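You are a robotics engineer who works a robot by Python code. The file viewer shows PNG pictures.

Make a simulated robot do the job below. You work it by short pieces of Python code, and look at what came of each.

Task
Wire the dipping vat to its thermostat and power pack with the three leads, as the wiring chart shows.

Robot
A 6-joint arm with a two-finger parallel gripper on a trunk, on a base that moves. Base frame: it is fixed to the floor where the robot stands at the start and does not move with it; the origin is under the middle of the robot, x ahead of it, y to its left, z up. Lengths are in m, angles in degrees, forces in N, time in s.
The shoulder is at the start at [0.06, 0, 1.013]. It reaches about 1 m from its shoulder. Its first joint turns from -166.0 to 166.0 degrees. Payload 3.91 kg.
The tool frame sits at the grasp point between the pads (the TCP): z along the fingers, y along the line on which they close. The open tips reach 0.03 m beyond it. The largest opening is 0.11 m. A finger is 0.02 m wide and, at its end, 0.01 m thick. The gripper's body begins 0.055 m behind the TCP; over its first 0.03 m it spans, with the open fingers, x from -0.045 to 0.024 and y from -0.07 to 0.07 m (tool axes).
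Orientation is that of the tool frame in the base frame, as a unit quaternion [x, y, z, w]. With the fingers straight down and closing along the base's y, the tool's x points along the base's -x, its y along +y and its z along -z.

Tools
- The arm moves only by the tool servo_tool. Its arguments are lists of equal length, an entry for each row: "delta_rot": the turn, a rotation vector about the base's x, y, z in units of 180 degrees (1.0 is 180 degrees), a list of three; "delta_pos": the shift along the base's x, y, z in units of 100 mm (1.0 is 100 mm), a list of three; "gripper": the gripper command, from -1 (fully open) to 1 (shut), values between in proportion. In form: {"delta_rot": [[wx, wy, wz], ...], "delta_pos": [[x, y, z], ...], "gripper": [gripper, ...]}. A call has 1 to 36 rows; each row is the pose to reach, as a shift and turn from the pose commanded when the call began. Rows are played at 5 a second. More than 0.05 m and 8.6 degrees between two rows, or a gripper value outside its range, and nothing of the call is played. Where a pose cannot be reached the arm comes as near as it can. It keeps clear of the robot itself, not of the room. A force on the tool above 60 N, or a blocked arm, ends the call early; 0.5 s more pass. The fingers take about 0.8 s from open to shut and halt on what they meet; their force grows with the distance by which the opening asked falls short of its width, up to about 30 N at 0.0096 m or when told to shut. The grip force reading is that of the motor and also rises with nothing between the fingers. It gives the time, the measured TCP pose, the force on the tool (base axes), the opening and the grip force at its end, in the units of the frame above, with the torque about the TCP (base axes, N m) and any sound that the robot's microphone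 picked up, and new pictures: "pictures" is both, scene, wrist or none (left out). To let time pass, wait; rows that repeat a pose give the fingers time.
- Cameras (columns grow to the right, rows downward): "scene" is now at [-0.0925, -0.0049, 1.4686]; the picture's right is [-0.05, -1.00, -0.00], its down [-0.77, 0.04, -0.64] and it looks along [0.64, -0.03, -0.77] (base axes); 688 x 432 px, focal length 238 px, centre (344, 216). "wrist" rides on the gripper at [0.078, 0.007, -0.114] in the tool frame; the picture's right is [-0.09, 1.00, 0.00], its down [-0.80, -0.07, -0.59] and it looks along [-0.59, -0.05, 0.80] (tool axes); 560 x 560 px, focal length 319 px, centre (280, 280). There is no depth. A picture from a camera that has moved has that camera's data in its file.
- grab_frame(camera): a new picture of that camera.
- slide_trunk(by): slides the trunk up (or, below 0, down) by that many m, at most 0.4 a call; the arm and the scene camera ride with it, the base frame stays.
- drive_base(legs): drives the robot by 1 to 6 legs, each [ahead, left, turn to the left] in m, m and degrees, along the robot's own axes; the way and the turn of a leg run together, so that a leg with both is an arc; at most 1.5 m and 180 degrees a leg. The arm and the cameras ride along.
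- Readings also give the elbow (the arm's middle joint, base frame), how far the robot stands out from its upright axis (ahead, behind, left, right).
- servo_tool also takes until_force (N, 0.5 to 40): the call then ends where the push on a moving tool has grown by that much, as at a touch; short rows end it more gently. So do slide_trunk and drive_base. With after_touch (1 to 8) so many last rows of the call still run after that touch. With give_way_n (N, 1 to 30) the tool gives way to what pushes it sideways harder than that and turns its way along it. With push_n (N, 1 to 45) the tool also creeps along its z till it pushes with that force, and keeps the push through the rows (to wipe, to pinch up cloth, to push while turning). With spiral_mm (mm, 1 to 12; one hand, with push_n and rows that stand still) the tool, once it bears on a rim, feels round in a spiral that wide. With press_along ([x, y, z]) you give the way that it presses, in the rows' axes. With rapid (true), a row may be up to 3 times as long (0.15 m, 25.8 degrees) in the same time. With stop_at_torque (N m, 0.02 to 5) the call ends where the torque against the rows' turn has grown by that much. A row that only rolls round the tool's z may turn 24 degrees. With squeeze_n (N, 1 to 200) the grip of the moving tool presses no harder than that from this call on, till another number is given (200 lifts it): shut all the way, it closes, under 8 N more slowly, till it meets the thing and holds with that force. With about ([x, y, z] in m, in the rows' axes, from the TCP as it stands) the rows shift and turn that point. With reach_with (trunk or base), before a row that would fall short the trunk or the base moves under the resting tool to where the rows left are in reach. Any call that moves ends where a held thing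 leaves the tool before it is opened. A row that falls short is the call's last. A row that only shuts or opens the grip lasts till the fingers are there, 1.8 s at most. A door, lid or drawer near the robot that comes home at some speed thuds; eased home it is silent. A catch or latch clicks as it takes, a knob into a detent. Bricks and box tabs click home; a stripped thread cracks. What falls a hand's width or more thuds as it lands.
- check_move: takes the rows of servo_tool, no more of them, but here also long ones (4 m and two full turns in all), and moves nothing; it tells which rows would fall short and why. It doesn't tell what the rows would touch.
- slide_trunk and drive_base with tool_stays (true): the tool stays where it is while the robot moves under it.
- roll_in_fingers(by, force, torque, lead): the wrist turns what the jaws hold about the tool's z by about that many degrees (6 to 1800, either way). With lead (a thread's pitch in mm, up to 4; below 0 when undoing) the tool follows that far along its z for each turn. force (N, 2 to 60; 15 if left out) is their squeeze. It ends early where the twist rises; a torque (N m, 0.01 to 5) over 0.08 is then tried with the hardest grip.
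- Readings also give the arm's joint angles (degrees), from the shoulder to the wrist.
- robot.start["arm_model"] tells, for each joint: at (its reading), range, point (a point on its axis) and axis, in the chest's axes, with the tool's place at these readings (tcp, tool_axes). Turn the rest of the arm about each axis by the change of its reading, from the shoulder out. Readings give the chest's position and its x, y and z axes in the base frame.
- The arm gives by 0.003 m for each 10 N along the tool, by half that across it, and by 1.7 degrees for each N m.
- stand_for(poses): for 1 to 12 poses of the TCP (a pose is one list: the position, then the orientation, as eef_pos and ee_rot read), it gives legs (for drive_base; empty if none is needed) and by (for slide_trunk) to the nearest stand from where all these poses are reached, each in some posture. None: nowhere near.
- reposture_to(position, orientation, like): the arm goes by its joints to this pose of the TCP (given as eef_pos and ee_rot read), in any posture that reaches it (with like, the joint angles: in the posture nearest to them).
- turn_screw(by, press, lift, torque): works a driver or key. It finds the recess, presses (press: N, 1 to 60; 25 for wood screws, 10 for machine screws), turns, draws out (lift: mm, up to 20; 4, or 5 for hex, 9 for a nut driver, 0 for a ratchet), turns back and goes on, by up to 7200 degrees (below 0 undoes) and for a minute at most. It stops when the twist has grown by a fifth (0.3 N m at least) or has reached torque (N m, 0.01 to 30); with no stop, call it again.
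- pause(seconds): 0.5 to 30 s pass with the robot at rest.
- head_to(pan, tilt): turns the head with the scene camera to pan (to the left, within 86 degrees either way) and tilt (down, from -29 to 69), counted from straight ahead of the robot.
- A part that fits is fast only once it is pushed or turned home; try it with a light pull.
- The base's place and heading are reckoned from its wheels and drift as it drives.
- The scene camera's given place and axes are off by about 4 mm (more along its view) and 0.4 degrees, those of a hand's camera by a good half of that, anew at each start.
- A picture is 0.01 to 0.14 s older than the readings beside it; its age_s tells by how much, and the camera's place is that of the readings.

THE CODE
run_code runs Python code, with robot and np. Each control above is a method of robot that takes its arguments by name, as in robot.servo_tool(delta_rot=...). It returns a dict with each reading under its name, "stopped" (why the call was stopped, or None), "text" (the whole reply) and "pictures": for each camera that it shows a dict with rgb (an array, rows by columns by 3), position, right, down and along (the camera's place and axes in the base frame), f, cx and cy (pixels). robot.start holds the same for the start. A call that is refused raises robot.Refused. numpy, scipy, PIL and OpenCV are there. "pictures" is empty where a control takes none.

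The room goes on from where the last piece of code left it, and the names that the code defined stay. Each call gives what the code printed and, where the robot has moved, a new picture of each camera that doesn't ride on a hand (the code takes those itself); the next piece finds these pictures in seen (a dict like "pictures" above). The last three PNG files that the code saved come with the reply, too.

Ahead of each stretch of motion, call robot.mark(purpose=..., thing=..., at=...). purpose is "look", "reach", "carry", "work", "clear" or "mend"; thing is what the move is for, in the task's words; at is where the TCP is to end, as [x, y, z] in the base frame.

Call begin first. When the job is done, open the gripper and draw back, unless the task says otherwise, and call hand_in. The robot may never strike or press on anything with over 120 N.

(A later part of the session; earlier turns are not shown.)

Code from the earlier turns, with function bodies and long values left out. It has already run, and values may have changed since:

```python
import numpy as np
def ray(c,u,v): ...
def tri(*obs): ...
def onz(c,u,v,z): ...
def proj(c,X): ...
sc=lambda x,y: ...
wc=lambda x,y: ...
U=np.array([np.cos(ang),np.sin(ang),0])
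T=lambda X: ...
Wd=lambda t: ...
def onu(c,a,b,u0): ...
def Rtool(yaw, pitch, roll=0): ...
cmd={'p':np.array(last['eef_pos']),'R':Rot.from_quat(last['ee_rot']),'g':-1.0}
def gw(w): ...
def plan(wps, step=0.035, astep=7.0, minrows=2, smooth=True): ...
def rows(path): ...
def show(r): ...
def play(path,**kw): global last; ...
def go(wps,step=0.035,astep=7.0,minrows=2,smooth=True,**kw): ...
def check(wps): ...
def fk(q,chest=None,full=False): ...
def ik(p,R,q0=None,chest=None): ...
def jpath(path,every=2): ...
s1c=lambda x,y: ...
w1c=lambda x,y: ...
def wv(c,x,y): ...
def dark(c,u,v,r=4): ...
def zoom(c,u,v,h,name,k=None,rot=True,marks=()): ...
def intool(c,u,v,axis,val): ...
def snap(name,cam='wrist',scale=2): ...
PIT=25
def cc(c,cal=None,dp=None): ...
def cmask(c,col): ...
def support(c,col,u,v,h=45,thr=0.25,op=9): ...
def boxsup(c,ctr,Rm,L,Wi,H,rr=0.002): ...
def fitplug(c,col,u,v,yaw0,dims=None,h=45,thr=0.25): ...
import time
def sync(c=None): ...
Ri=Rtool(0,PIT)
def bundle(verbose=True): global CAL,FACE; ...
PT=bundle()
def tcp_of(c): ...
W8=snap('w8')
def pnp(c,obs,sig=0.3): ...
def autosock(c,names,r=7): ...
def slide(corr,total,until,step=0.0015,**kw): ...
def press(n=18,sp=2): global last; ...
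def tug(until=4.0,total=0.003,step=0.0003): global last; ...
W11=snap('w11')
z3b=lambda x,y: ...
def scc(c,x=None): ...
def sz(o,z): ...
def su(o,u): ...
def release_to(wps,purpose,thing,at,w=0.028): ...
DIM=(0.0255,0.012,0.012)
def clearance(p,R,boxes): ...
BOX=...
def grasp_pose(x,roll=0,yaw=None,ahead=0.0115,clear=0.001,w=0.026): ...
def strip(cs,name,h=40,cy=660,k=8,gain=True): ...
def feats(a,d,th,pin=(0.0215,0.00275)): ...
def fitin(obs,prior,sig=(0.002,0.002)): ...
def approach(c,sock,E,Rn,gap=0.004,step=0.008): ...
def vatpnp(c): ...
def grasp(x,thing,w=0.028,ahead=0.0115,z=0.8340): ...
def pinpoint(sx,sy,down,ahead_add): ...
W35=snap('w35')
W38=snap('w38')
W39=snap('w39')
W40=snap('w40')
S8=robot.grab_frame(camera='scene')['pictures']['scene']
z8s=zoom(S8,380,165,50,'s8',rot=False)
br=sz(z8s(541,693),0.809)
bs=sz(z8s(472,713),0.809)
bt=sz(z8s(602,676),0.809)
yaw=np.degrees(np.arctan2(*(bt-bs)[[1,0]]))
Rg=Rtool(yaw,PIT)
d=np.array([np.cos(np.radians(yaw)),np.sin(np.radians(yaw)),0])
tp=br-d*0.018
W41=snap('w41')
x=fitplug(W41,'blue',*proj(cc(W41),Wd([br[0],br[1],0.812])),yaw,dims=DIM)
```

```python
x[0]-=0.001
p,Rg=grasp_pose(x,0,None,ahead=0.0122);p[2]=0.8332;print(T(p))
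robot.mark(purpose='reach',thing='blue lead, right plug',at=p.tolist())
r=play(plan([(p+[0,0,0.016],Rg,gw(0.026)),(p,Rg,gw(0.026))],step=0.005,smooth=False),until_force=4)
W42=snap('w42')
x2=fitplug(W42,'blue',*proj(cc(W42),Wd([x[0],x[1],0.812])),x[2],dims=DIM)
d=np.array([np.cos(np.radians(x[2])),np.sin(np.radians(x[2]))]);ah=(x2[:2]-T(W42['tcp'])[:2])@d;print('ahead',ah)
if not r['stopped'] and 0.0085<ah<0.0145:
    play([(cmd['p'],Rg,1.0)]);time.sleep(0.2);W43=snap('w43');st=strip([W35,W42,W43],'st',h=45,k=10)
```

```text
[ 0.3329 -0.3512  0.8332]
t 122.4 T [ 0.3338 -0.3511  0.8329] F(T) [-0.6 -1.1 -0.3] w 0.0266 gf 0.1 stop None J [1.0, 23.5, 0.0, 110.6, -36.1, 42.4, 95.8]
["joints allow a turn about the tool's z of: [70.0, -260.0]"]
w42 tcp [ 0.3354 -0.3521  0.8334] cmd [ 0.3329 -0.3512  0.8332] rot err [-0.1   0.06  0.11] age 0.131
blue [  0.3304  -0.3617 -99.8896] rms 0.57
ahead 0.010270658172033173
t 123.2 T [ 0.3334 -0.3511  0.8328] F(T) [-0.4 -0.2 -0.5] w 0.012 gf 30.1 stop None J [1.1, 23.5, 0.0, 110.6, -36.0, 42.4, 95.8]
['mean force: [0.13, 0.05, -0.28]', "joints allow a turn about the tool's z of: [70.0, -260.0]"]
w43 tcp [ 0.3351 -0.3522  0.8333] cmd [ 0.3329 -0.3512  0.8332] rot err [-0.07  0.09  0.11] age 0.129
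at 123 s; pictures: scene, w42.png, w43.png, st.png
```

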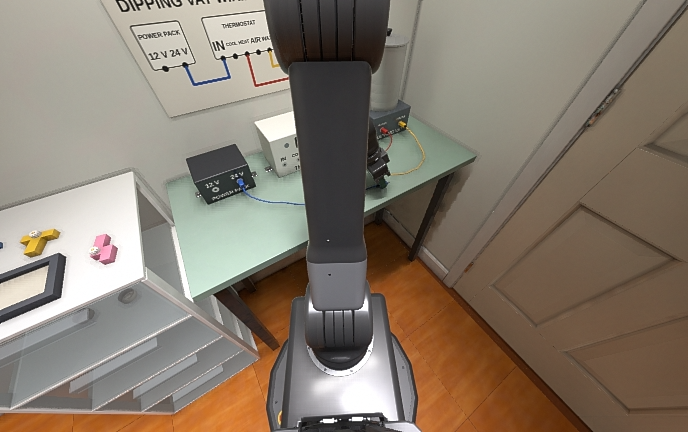

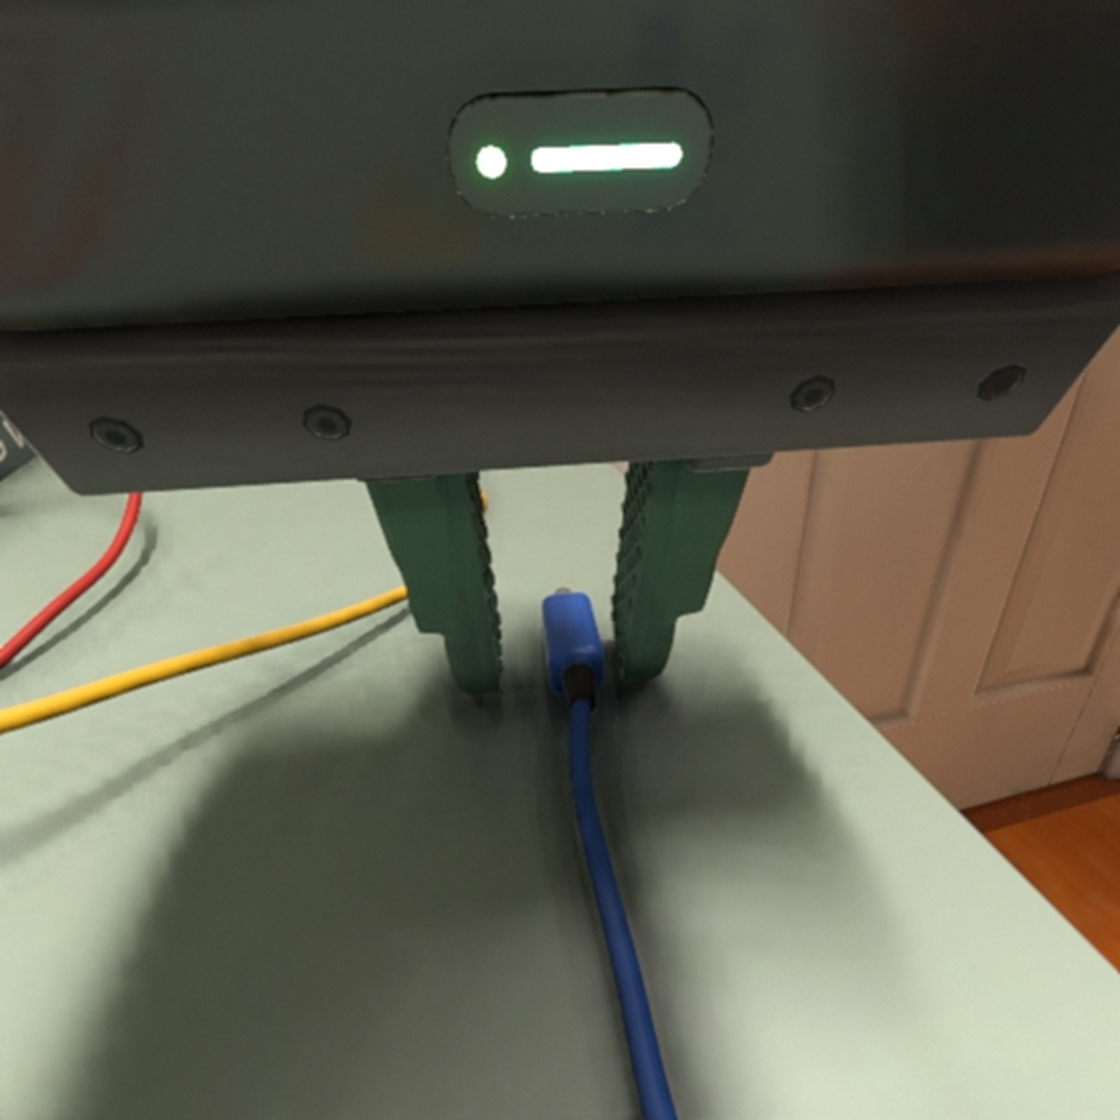

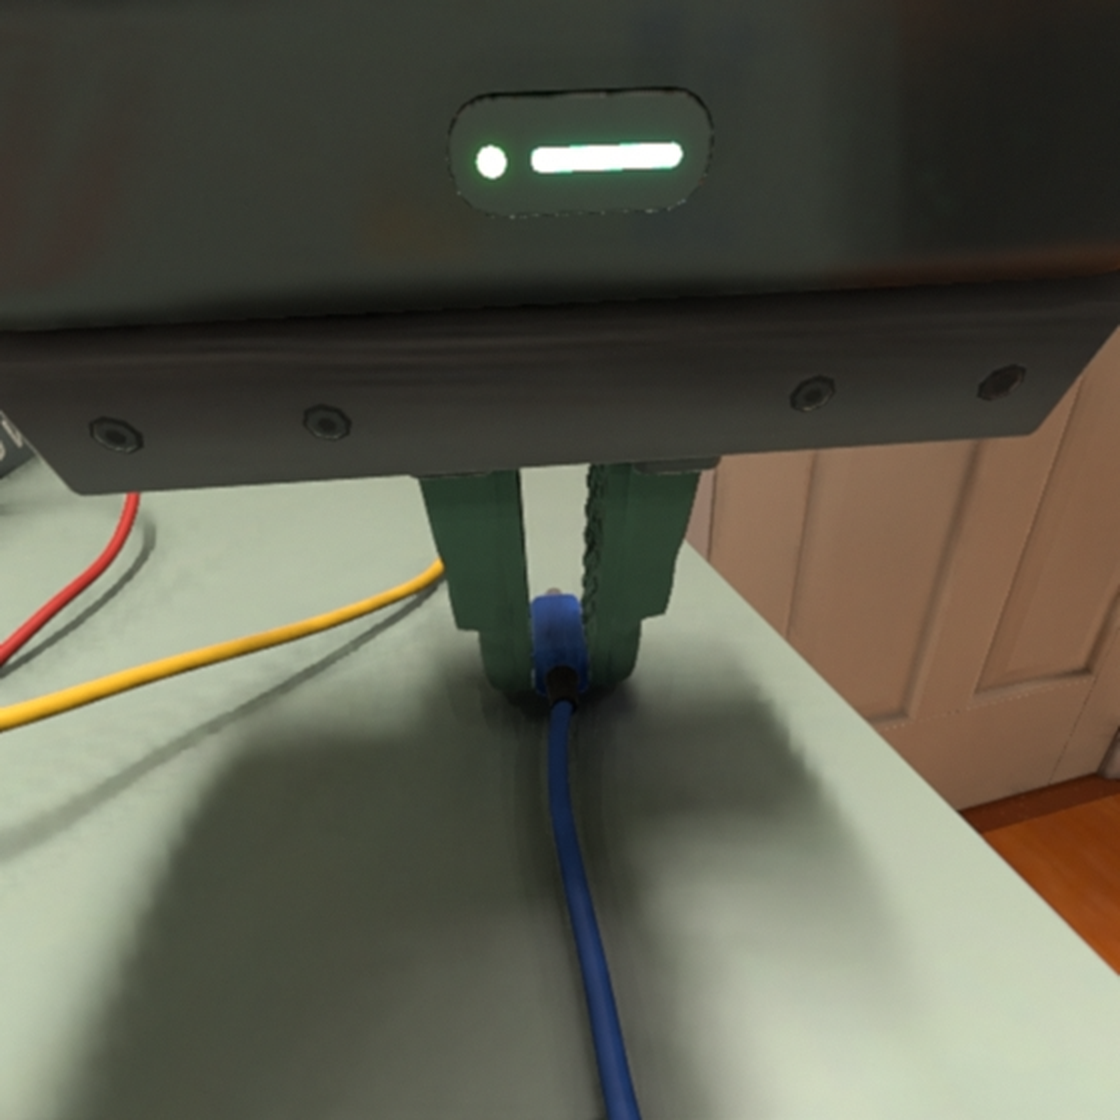

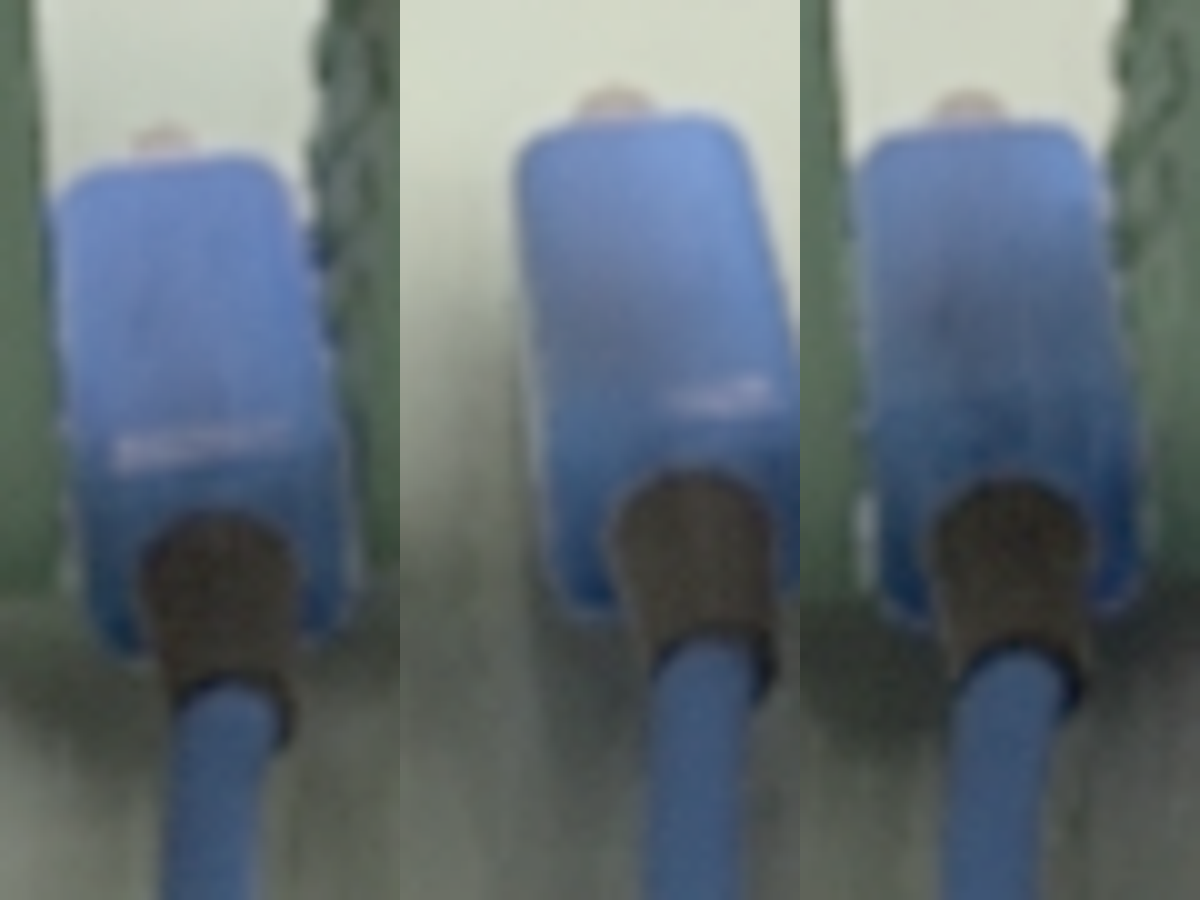

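```python
pre=Wd([0.484,T(PT['IN'])[1],0.8451+0.026])
path=plan([(cmd['p']+Wd([0.003,0.005,0.035]),Rtool(-95,PIT),1),(Wd([0.385,-0.255,0.905]),Rtool(-50,PIT),1),(Wd([0.43,-0.152,0.897]),Rtool(-10,PIT),1),(Wd([0.464,-0.127,0.874]),Ri,1),(pre,Ri,1)],step=0.024,astep=7)
c=robot.check_move(**rows(path))['text'];print(c,len(path),np.min([clearance(a,b,BOX) for a,b,_ in path],0));jpath(path,3)
if c.startswith('every'):
    robot.mark(purpose='carry',thing='blue lead, plug to thermostat IN',at=pre.tolist())
    play(path);time.sleep(0.3);W44=snap('w44');z44=zoom(W44,560-560/2,560-620/2,50,'z44');st=strip([W8,W43,W44],'st',h=45,k=10)
```

```text
every row is in reach 19 [0.0818 0.0416 0.1845]
1 [ 0.334 -0.35   0.842] [  1.  22.   0. 110. -35.  43.  93.] 0.0
4 [ 0.348 -0.324  0.877] [ -2.  16.   0. 111. -31.  44.  78.] 0.0
7 [ 0.369 -0.284  0.893] [ -7.  11.   0. 112. -26.  41.  60.] 0.0
10 [ 0.391 -0.241  0.904] [-12.   8.   0. 112. -18.  39.  39.] 0.0
13 [ 0.414 -0.189  0.9  ] [-18.   7.   0. 112.  -9.  37.  19.] 0.0
16 [ 0.443 -0.142  0.888] [-22.  10.   0. 109.   1.  36.  -1.] 0.0
19 [ 0.484 -0.126  0.871] [-24.  16.   0. 105.   4.  34.  -8.] 0.0
t 127.7 T [ 0.4862 -0.1248  0.8718] F(T) [ 0.6 -0.2 -0.3] w 0.012 gf 30.3 stop None J [-24.3, 16.4, 0.0, 104.6, 4.2, 34.2, -8.1]
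["joints allow a turn about the tool's z of: [180.0, -160.0]"]
w44 tcp [ 0.4877 -0.1245  0.872 ] cmd [ 0.484  -0.1257  0.8711] rot err [0.01 0.14 0.03] age 0.113
at 128 s; pictures: scene, w44.png, z44.png, st.png
```

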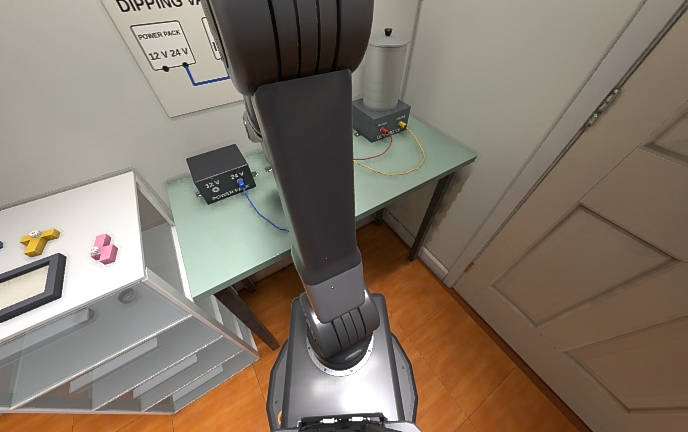

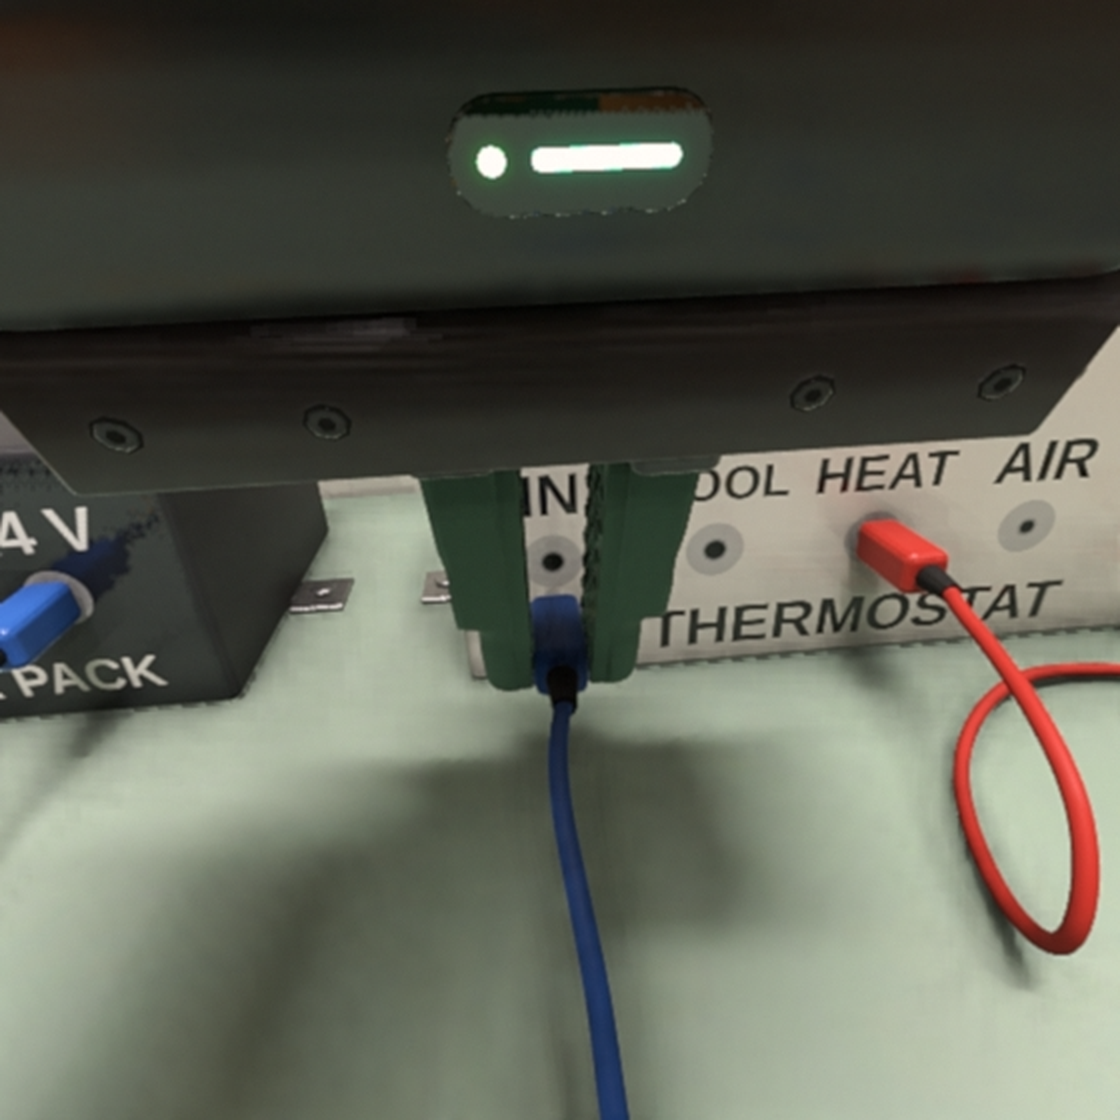

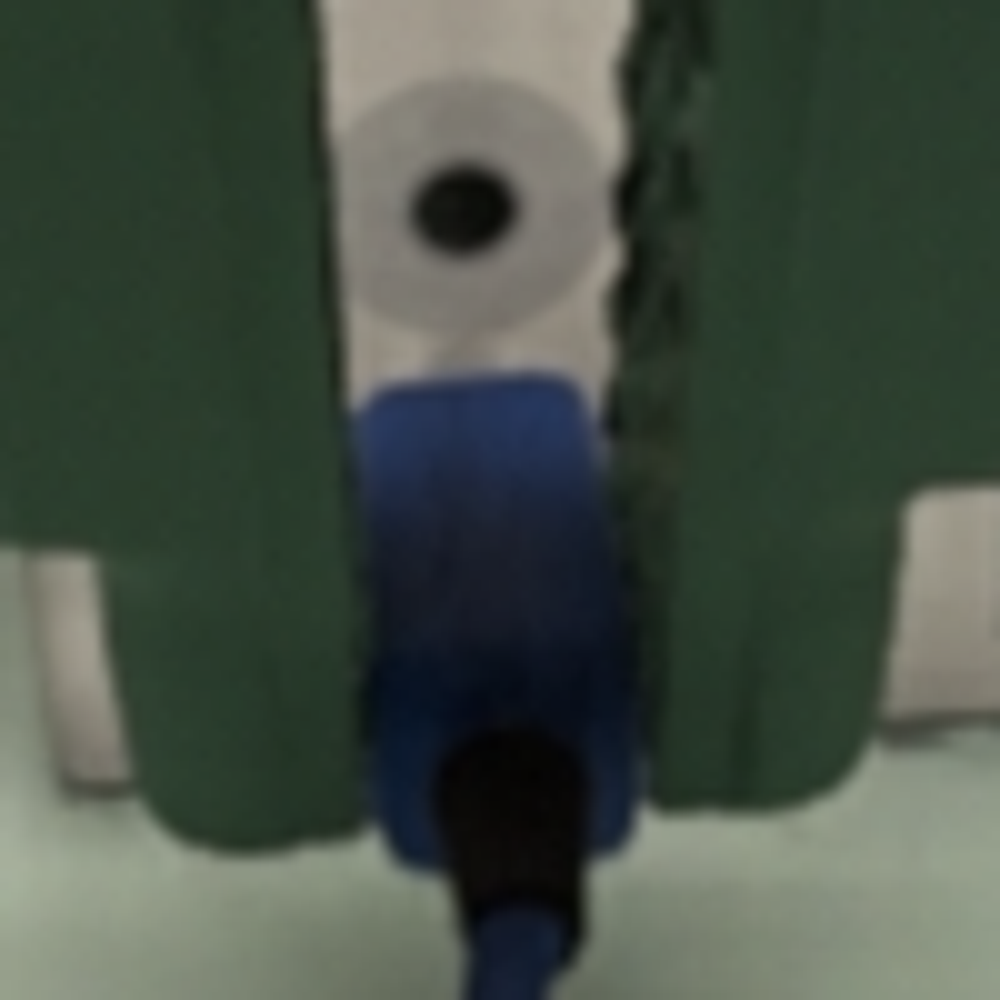

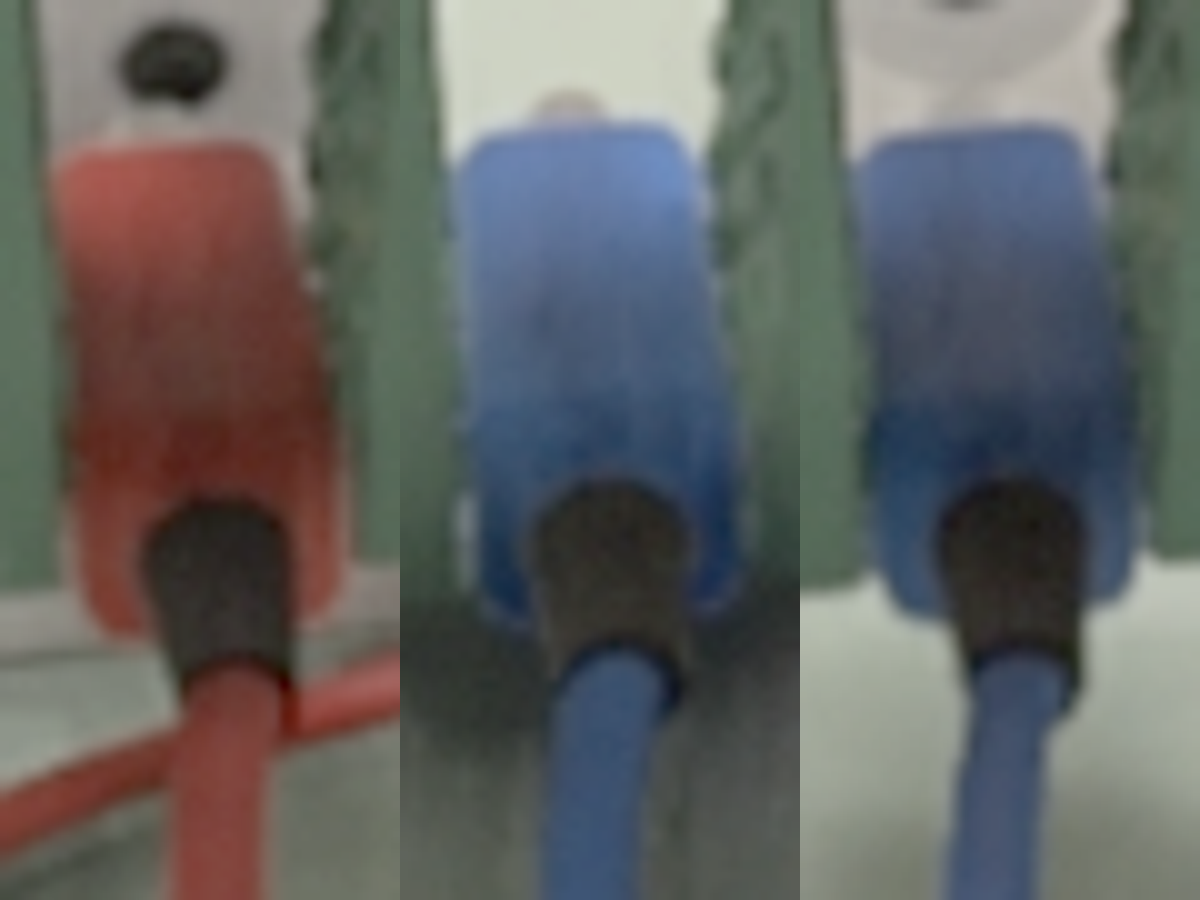

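```python
E6=pinpoint(168,139,0.0262,0.0022)
pnp(W44,[(PT['IN'],z44(465,209)[1:]),(PT['COOL'],dark(*wv(W44,715,549),r=8)[1:]),(PT['AIR'],dark(*wv(W44,1026,526),r=6)[1:])])
robot.mark(purpose='work',thing='blue lead, push plug into IN',at=(PT['IN']+U*0.009-Ri.apply(E6)).tolist())
approach(W44,'IN',E6,Ri,gap=0.0045)
time.sleep(0.3);W45=snap('w45');z45=zoom(W45,560-555/2,560-590/2,30,'z45')
```

```text
E (ahead,left,up) [ 0.0373 -0.0005 -0.0262]
pnp [ 0.4878 -0.1241  0.8719] dp [ 0.0429  0.3645 -0.0947] [0.0276 0.0021 0.02  ] res [ 0.1 -0.  -0.1  0.   0.  -0. ]
move [ 0.013  -0.0011 -0.0005]
turn [-0.0352 -0.1434 -0.0453]
t 129.0 T [ 0.499  -0.128   0.8697] F(T) [ 0.3 -0.7 -0.4] w 0.012 gf 30.2 stop None J [-24.2, 18.0, 0.0, 102.8, 4.2, 34.5, -8.2]
["joints allow a turn about the tool's z of: [180.0, -160.0]"]
w45 tcp [ 0.4994 -0.1263  0.8692] cmd [ 0.497  -0.1268  0.8706] rot err [ 0.12  0.06 -0.02] age 0.126
at 129 s; pictures: scene, w45.png, z45.png
```

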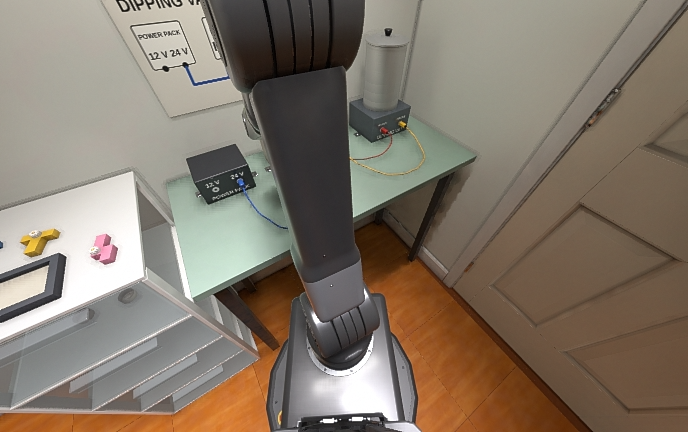

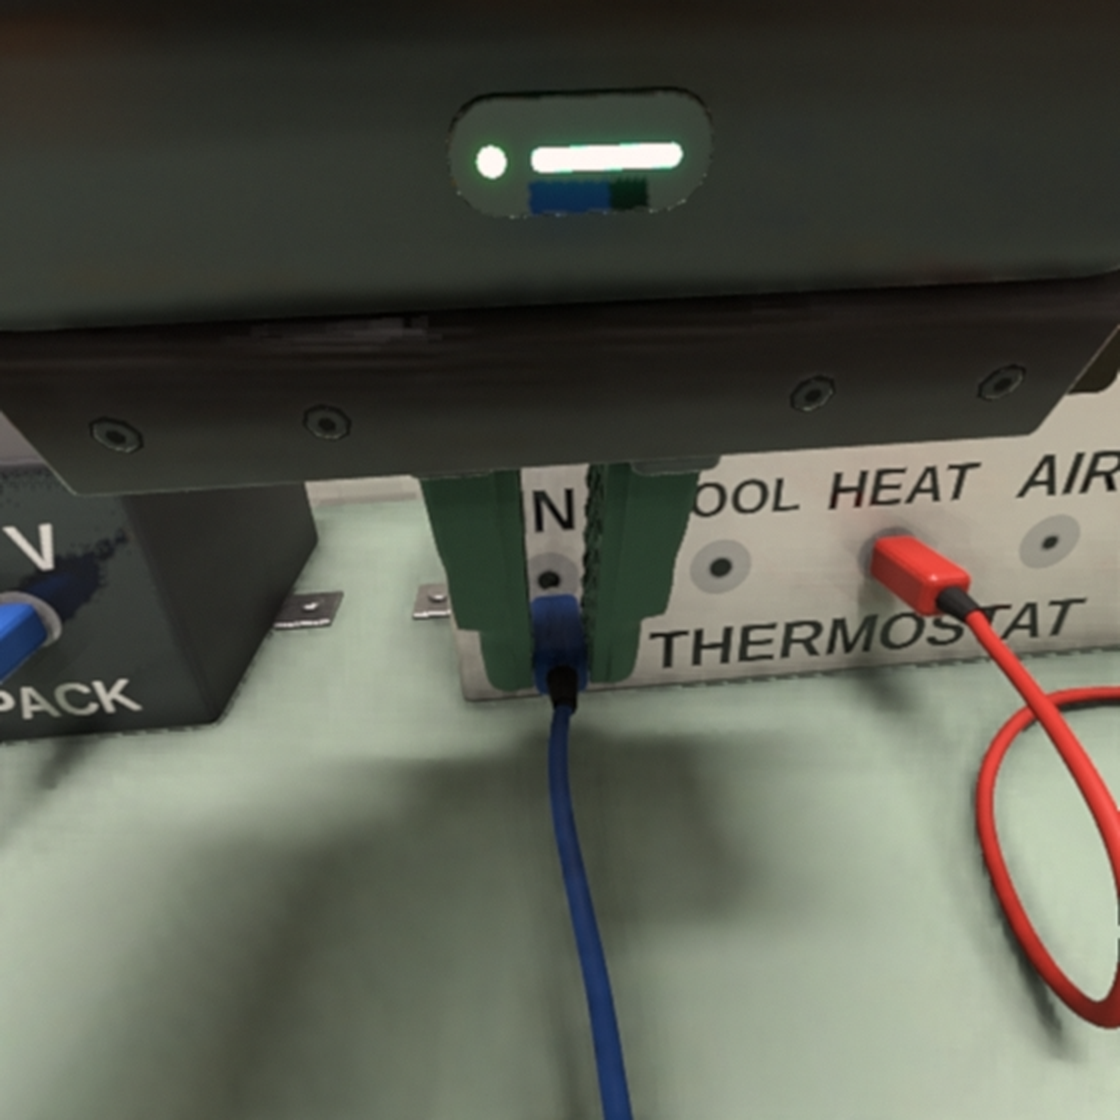

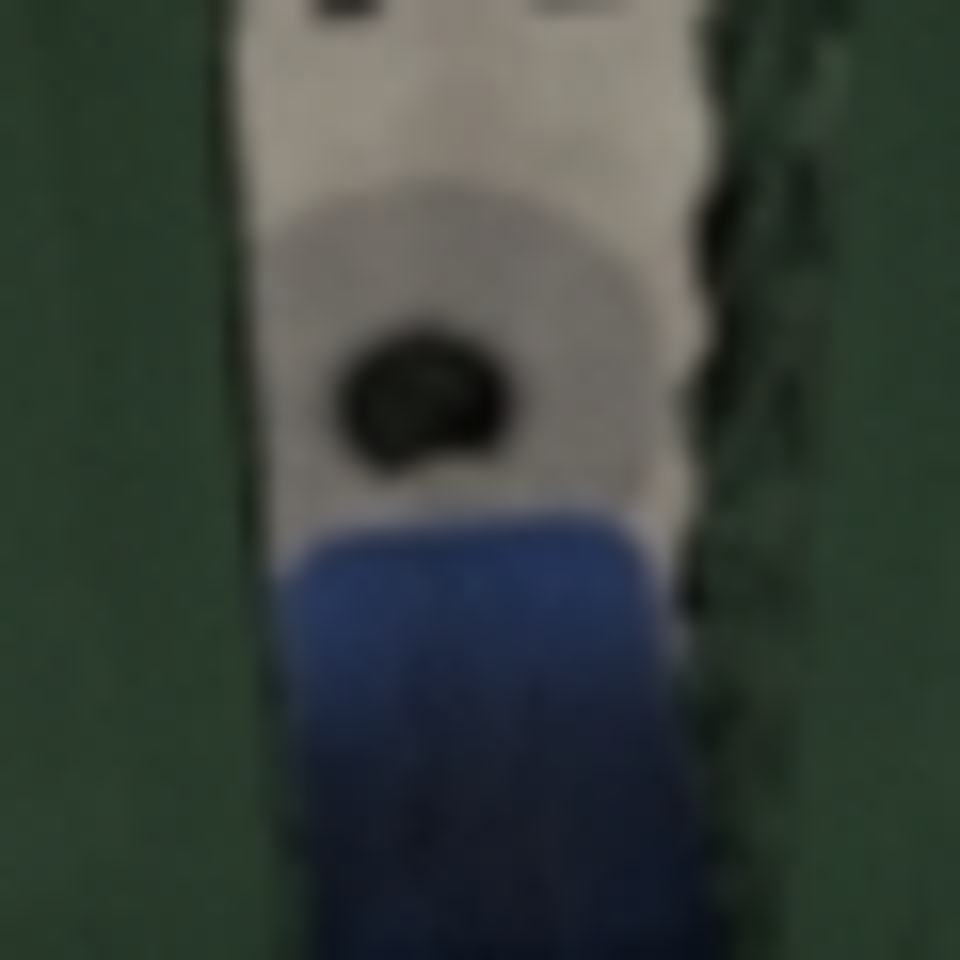

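```python
pnp(W45,[(PT['IN'],z45(424,403)[1:]),(PT['COOL'],dark(*wv(W45,720,567),r=8)[1:]),(PT['AIR'],dark(*wv(W45,1049,541),r=6)[1:])])
p45,R45=tcp_of(W45);d=T(PT['IN']-p45-R45.apply(E6));print('diff',d)
r=slide((float(np.clip(d[1],-.001,.001))*0.8,float(np.clip(d[2],-.001,.001))*0.7),0.016,5)
time.sleep(0.3);W46=snap('w46');z46=zoom(W46,560-555/2,560-590/2,30,'z46')
print('moved',T(W46['tcp']-W45['tcp']))
```

```text
pnp [ 0.4997 -0.1261  0.8712] dp [0.3056 0.2133 2.0379] [-0.0718 -0.0251  0.0559] res [ 0.1 -0.1 -0.1  0.1  0.   0. ]
diff [0.0056 0.0008 0.0002]
t 131.1 T [ 0.5076 -0.1269  0.8706] F(T) [-1.9  0.4  0.9] w 0.012 gf 29.8 stop stopped in row 8: the force on the tool changed by as much as was asked; the commanded pose now lies on the row's line, as far along as the tool got J [-24.5, 18.9, 0.0, 101.4, 4.0, 34.9, -7.8]
["joints allow a turn about the tool's z of: [180.0, -160.0]", "stopped in row 8: the force on the tool changed by as much as was asked; the commanded pose now lies on the row's line, as far along as the tool got"]
stopped in row 8: the force on the tool changed by as much as was asked; the commanded pose now lies on the row's line, as far along as the tool got torque [-0.0061 -0.031   0.    ]
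w46 tcp [ 0.5097 -0.1256  0.8699] cmd [ 0.5076 -0.1269  0.8706] rot err [-0.08 -0.07 -0.17] age 0.122
moved [0.0103 0.0006 0.0008]
at 131 s; pictures: scene, w46.png, z46.png
```

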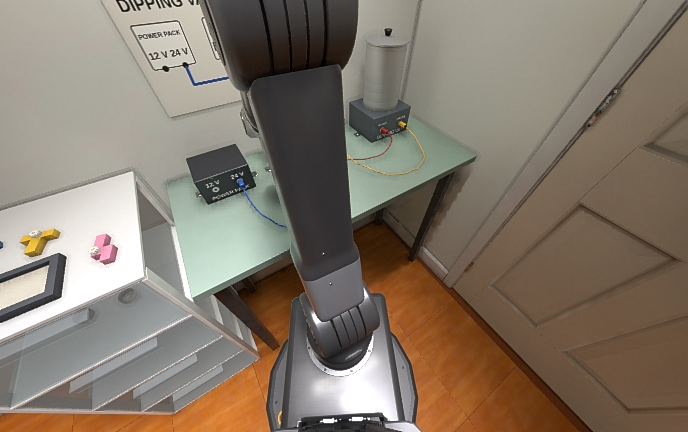

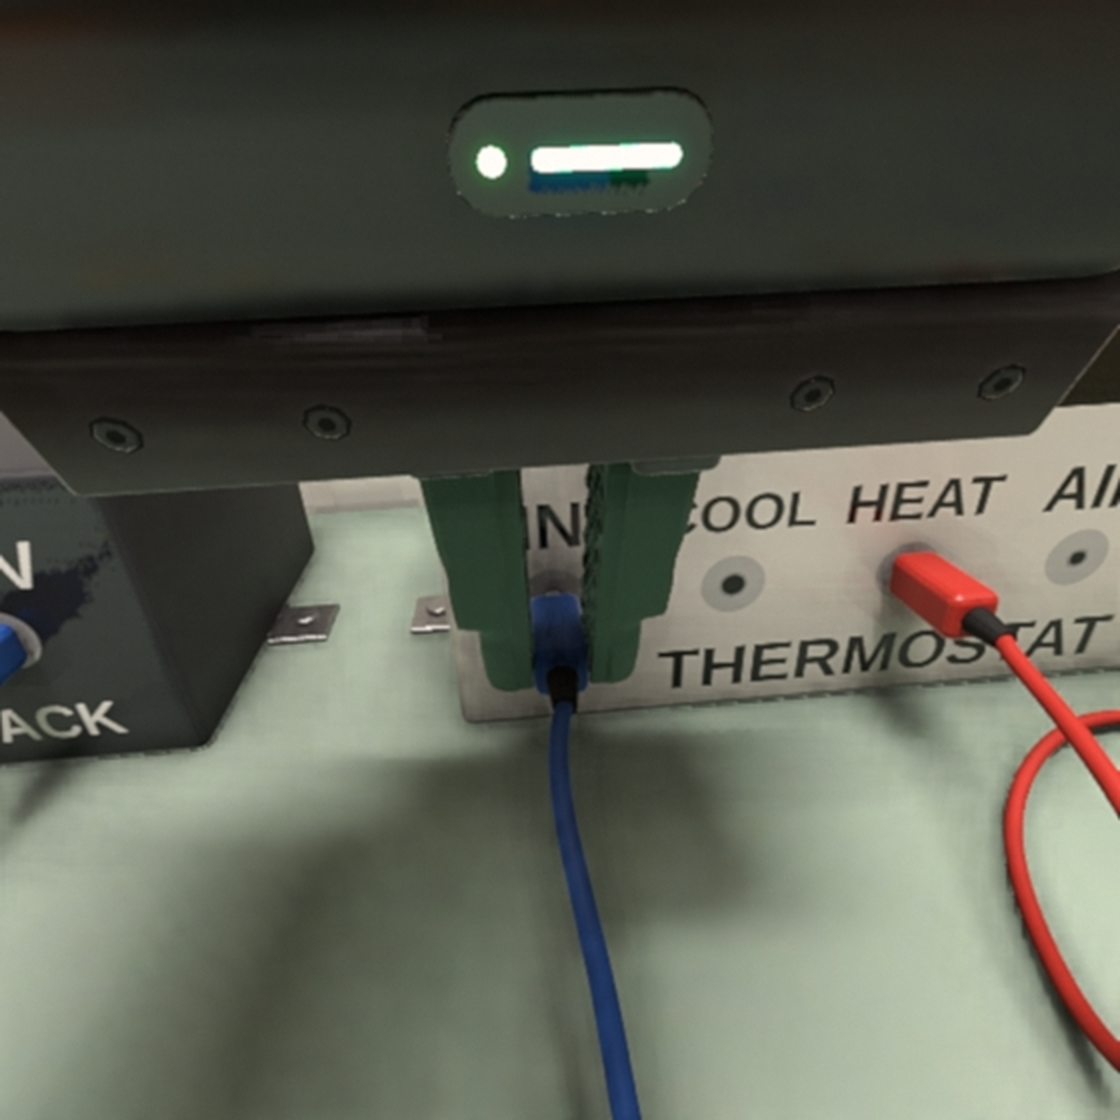

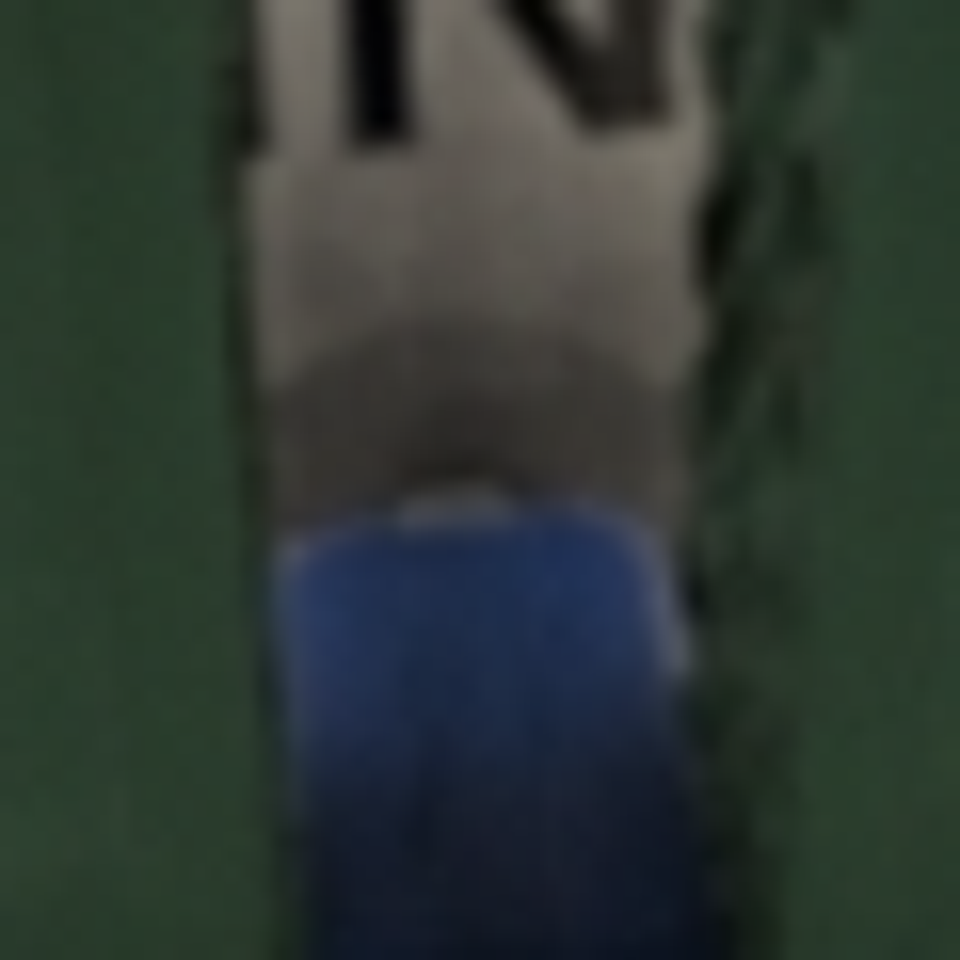

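```python
r=slide((0.0,0.0),0.020,15,step=0.002)
time.sleep(0.3);W47=snap('w47')
print('moved',T(W47['tcp']-W46['tcp']))
st=strip([W11,W46,W47],'st',h=45,k=10)
```

```text
t 133.3 T [ 0.5144 -0.1256  0.8714] F(T) [-5.4 -0.8  2.4] w 0.012 gf 29.7 stop stopped in row 8: the force on the tool changed by as much as was asked; the commanded pose now lies on the row's line, as far along as the tool got J [-24.6, 19.8, 0.0, 100.3, 3.6, 35.5, -7.4]
["joints allow a turn about the tool's z of: [180.0, -160.0]", 'heard: snap', "stopped in row 8: the force on the tool changed by as much as was asked; the commanded pose now lies on the row's line, as far along as the tool got"]
stopped in row 8: the force on the tool changed by as much as was asked; the commanded pose now lies on the row's line, as far along as the tool got torque [-0.0299  0.0284  0.    ]
w47 tcp [ 0.5148 -0.126   0.8714] cmd [ 0.5144 -0.1256  0.8714] rot err [-0.18  0.06 -0.11] age 0.128
moved [ 0.0051 -0.0004  0.0015]
at 133 s; pictures: scene, w47.png, st.png
```

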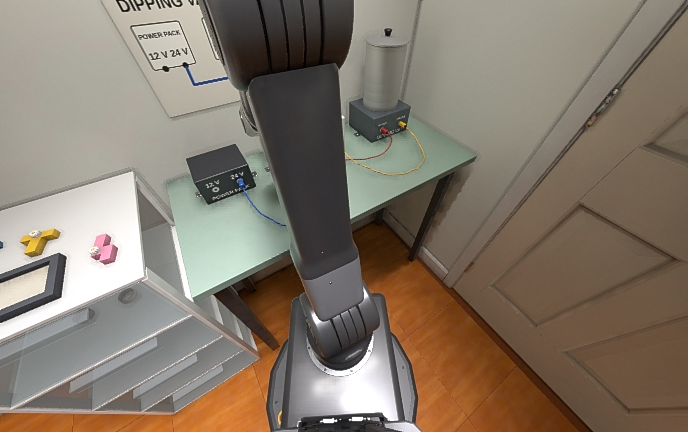

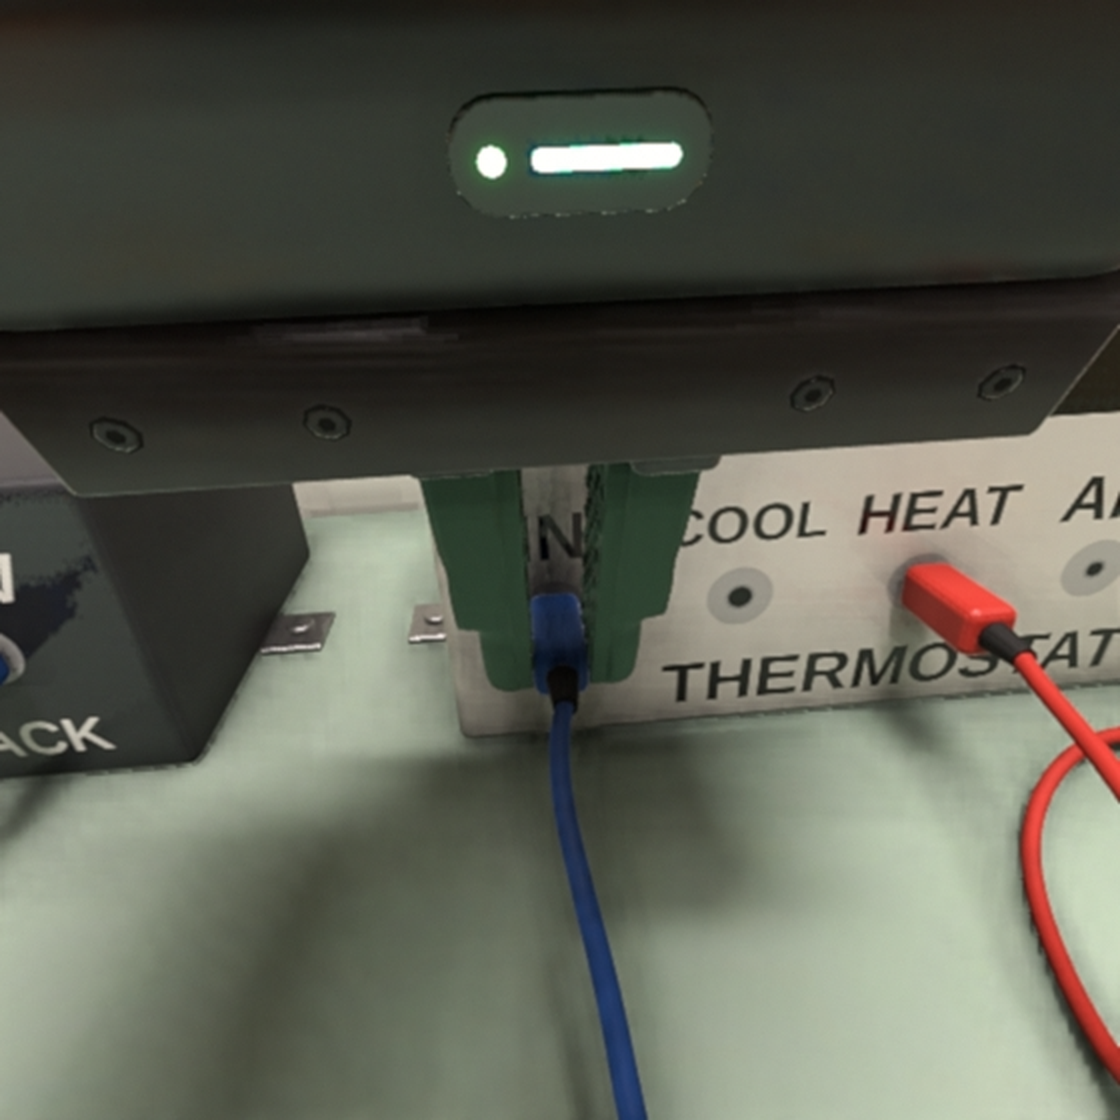

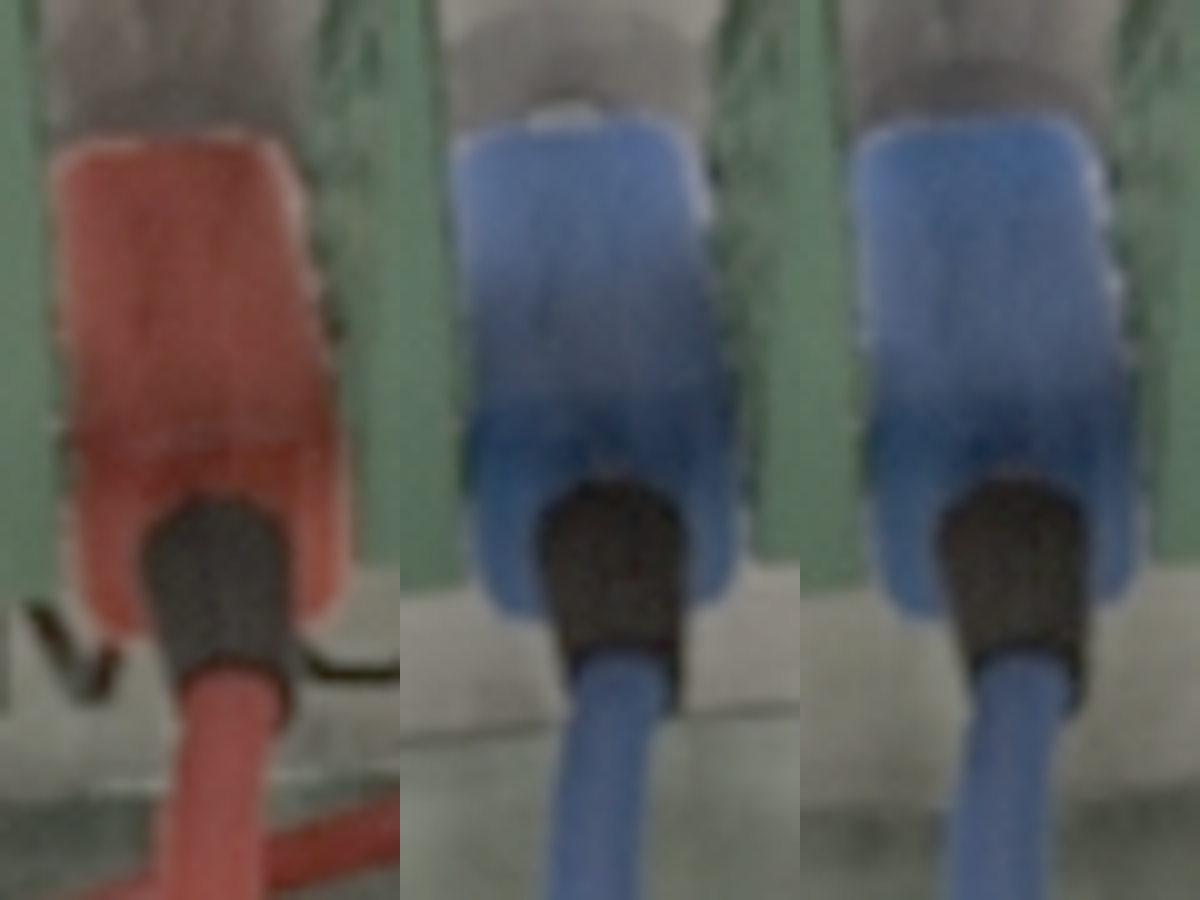

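```python
robot.mark(purpose='work',thing='blue lead, light pull on the plug in IN',at=(W47['tcp']-U*0.001).tolist())
r=tug(7.5,0.005,0.0005)
time.sleep(0.2);W48=snap('w48');st=strip([W47,W48],'st',h=45,k=10)
```

```text
t 135.5 T [ 0.5143 -0.1256  0.8706] F(T) [ 6.7 -0.1  2.4] w 0.012 gf 30.4 stop None J [-24.5, 19.4, 0.0, 101.0, 4.1, 34.0, -7.9]
["joints allow a turn about the tool's z of: [180.0, -160.0]"]
w48 tcp [ 0.5146 -0.1252  0.8713] cmd [ 0.5144 -0.1256  0.8714] rot err [-0.18 -1.   -0.07] age 0.121
at 136 s; pictures: scene, w48.png, st.png
```

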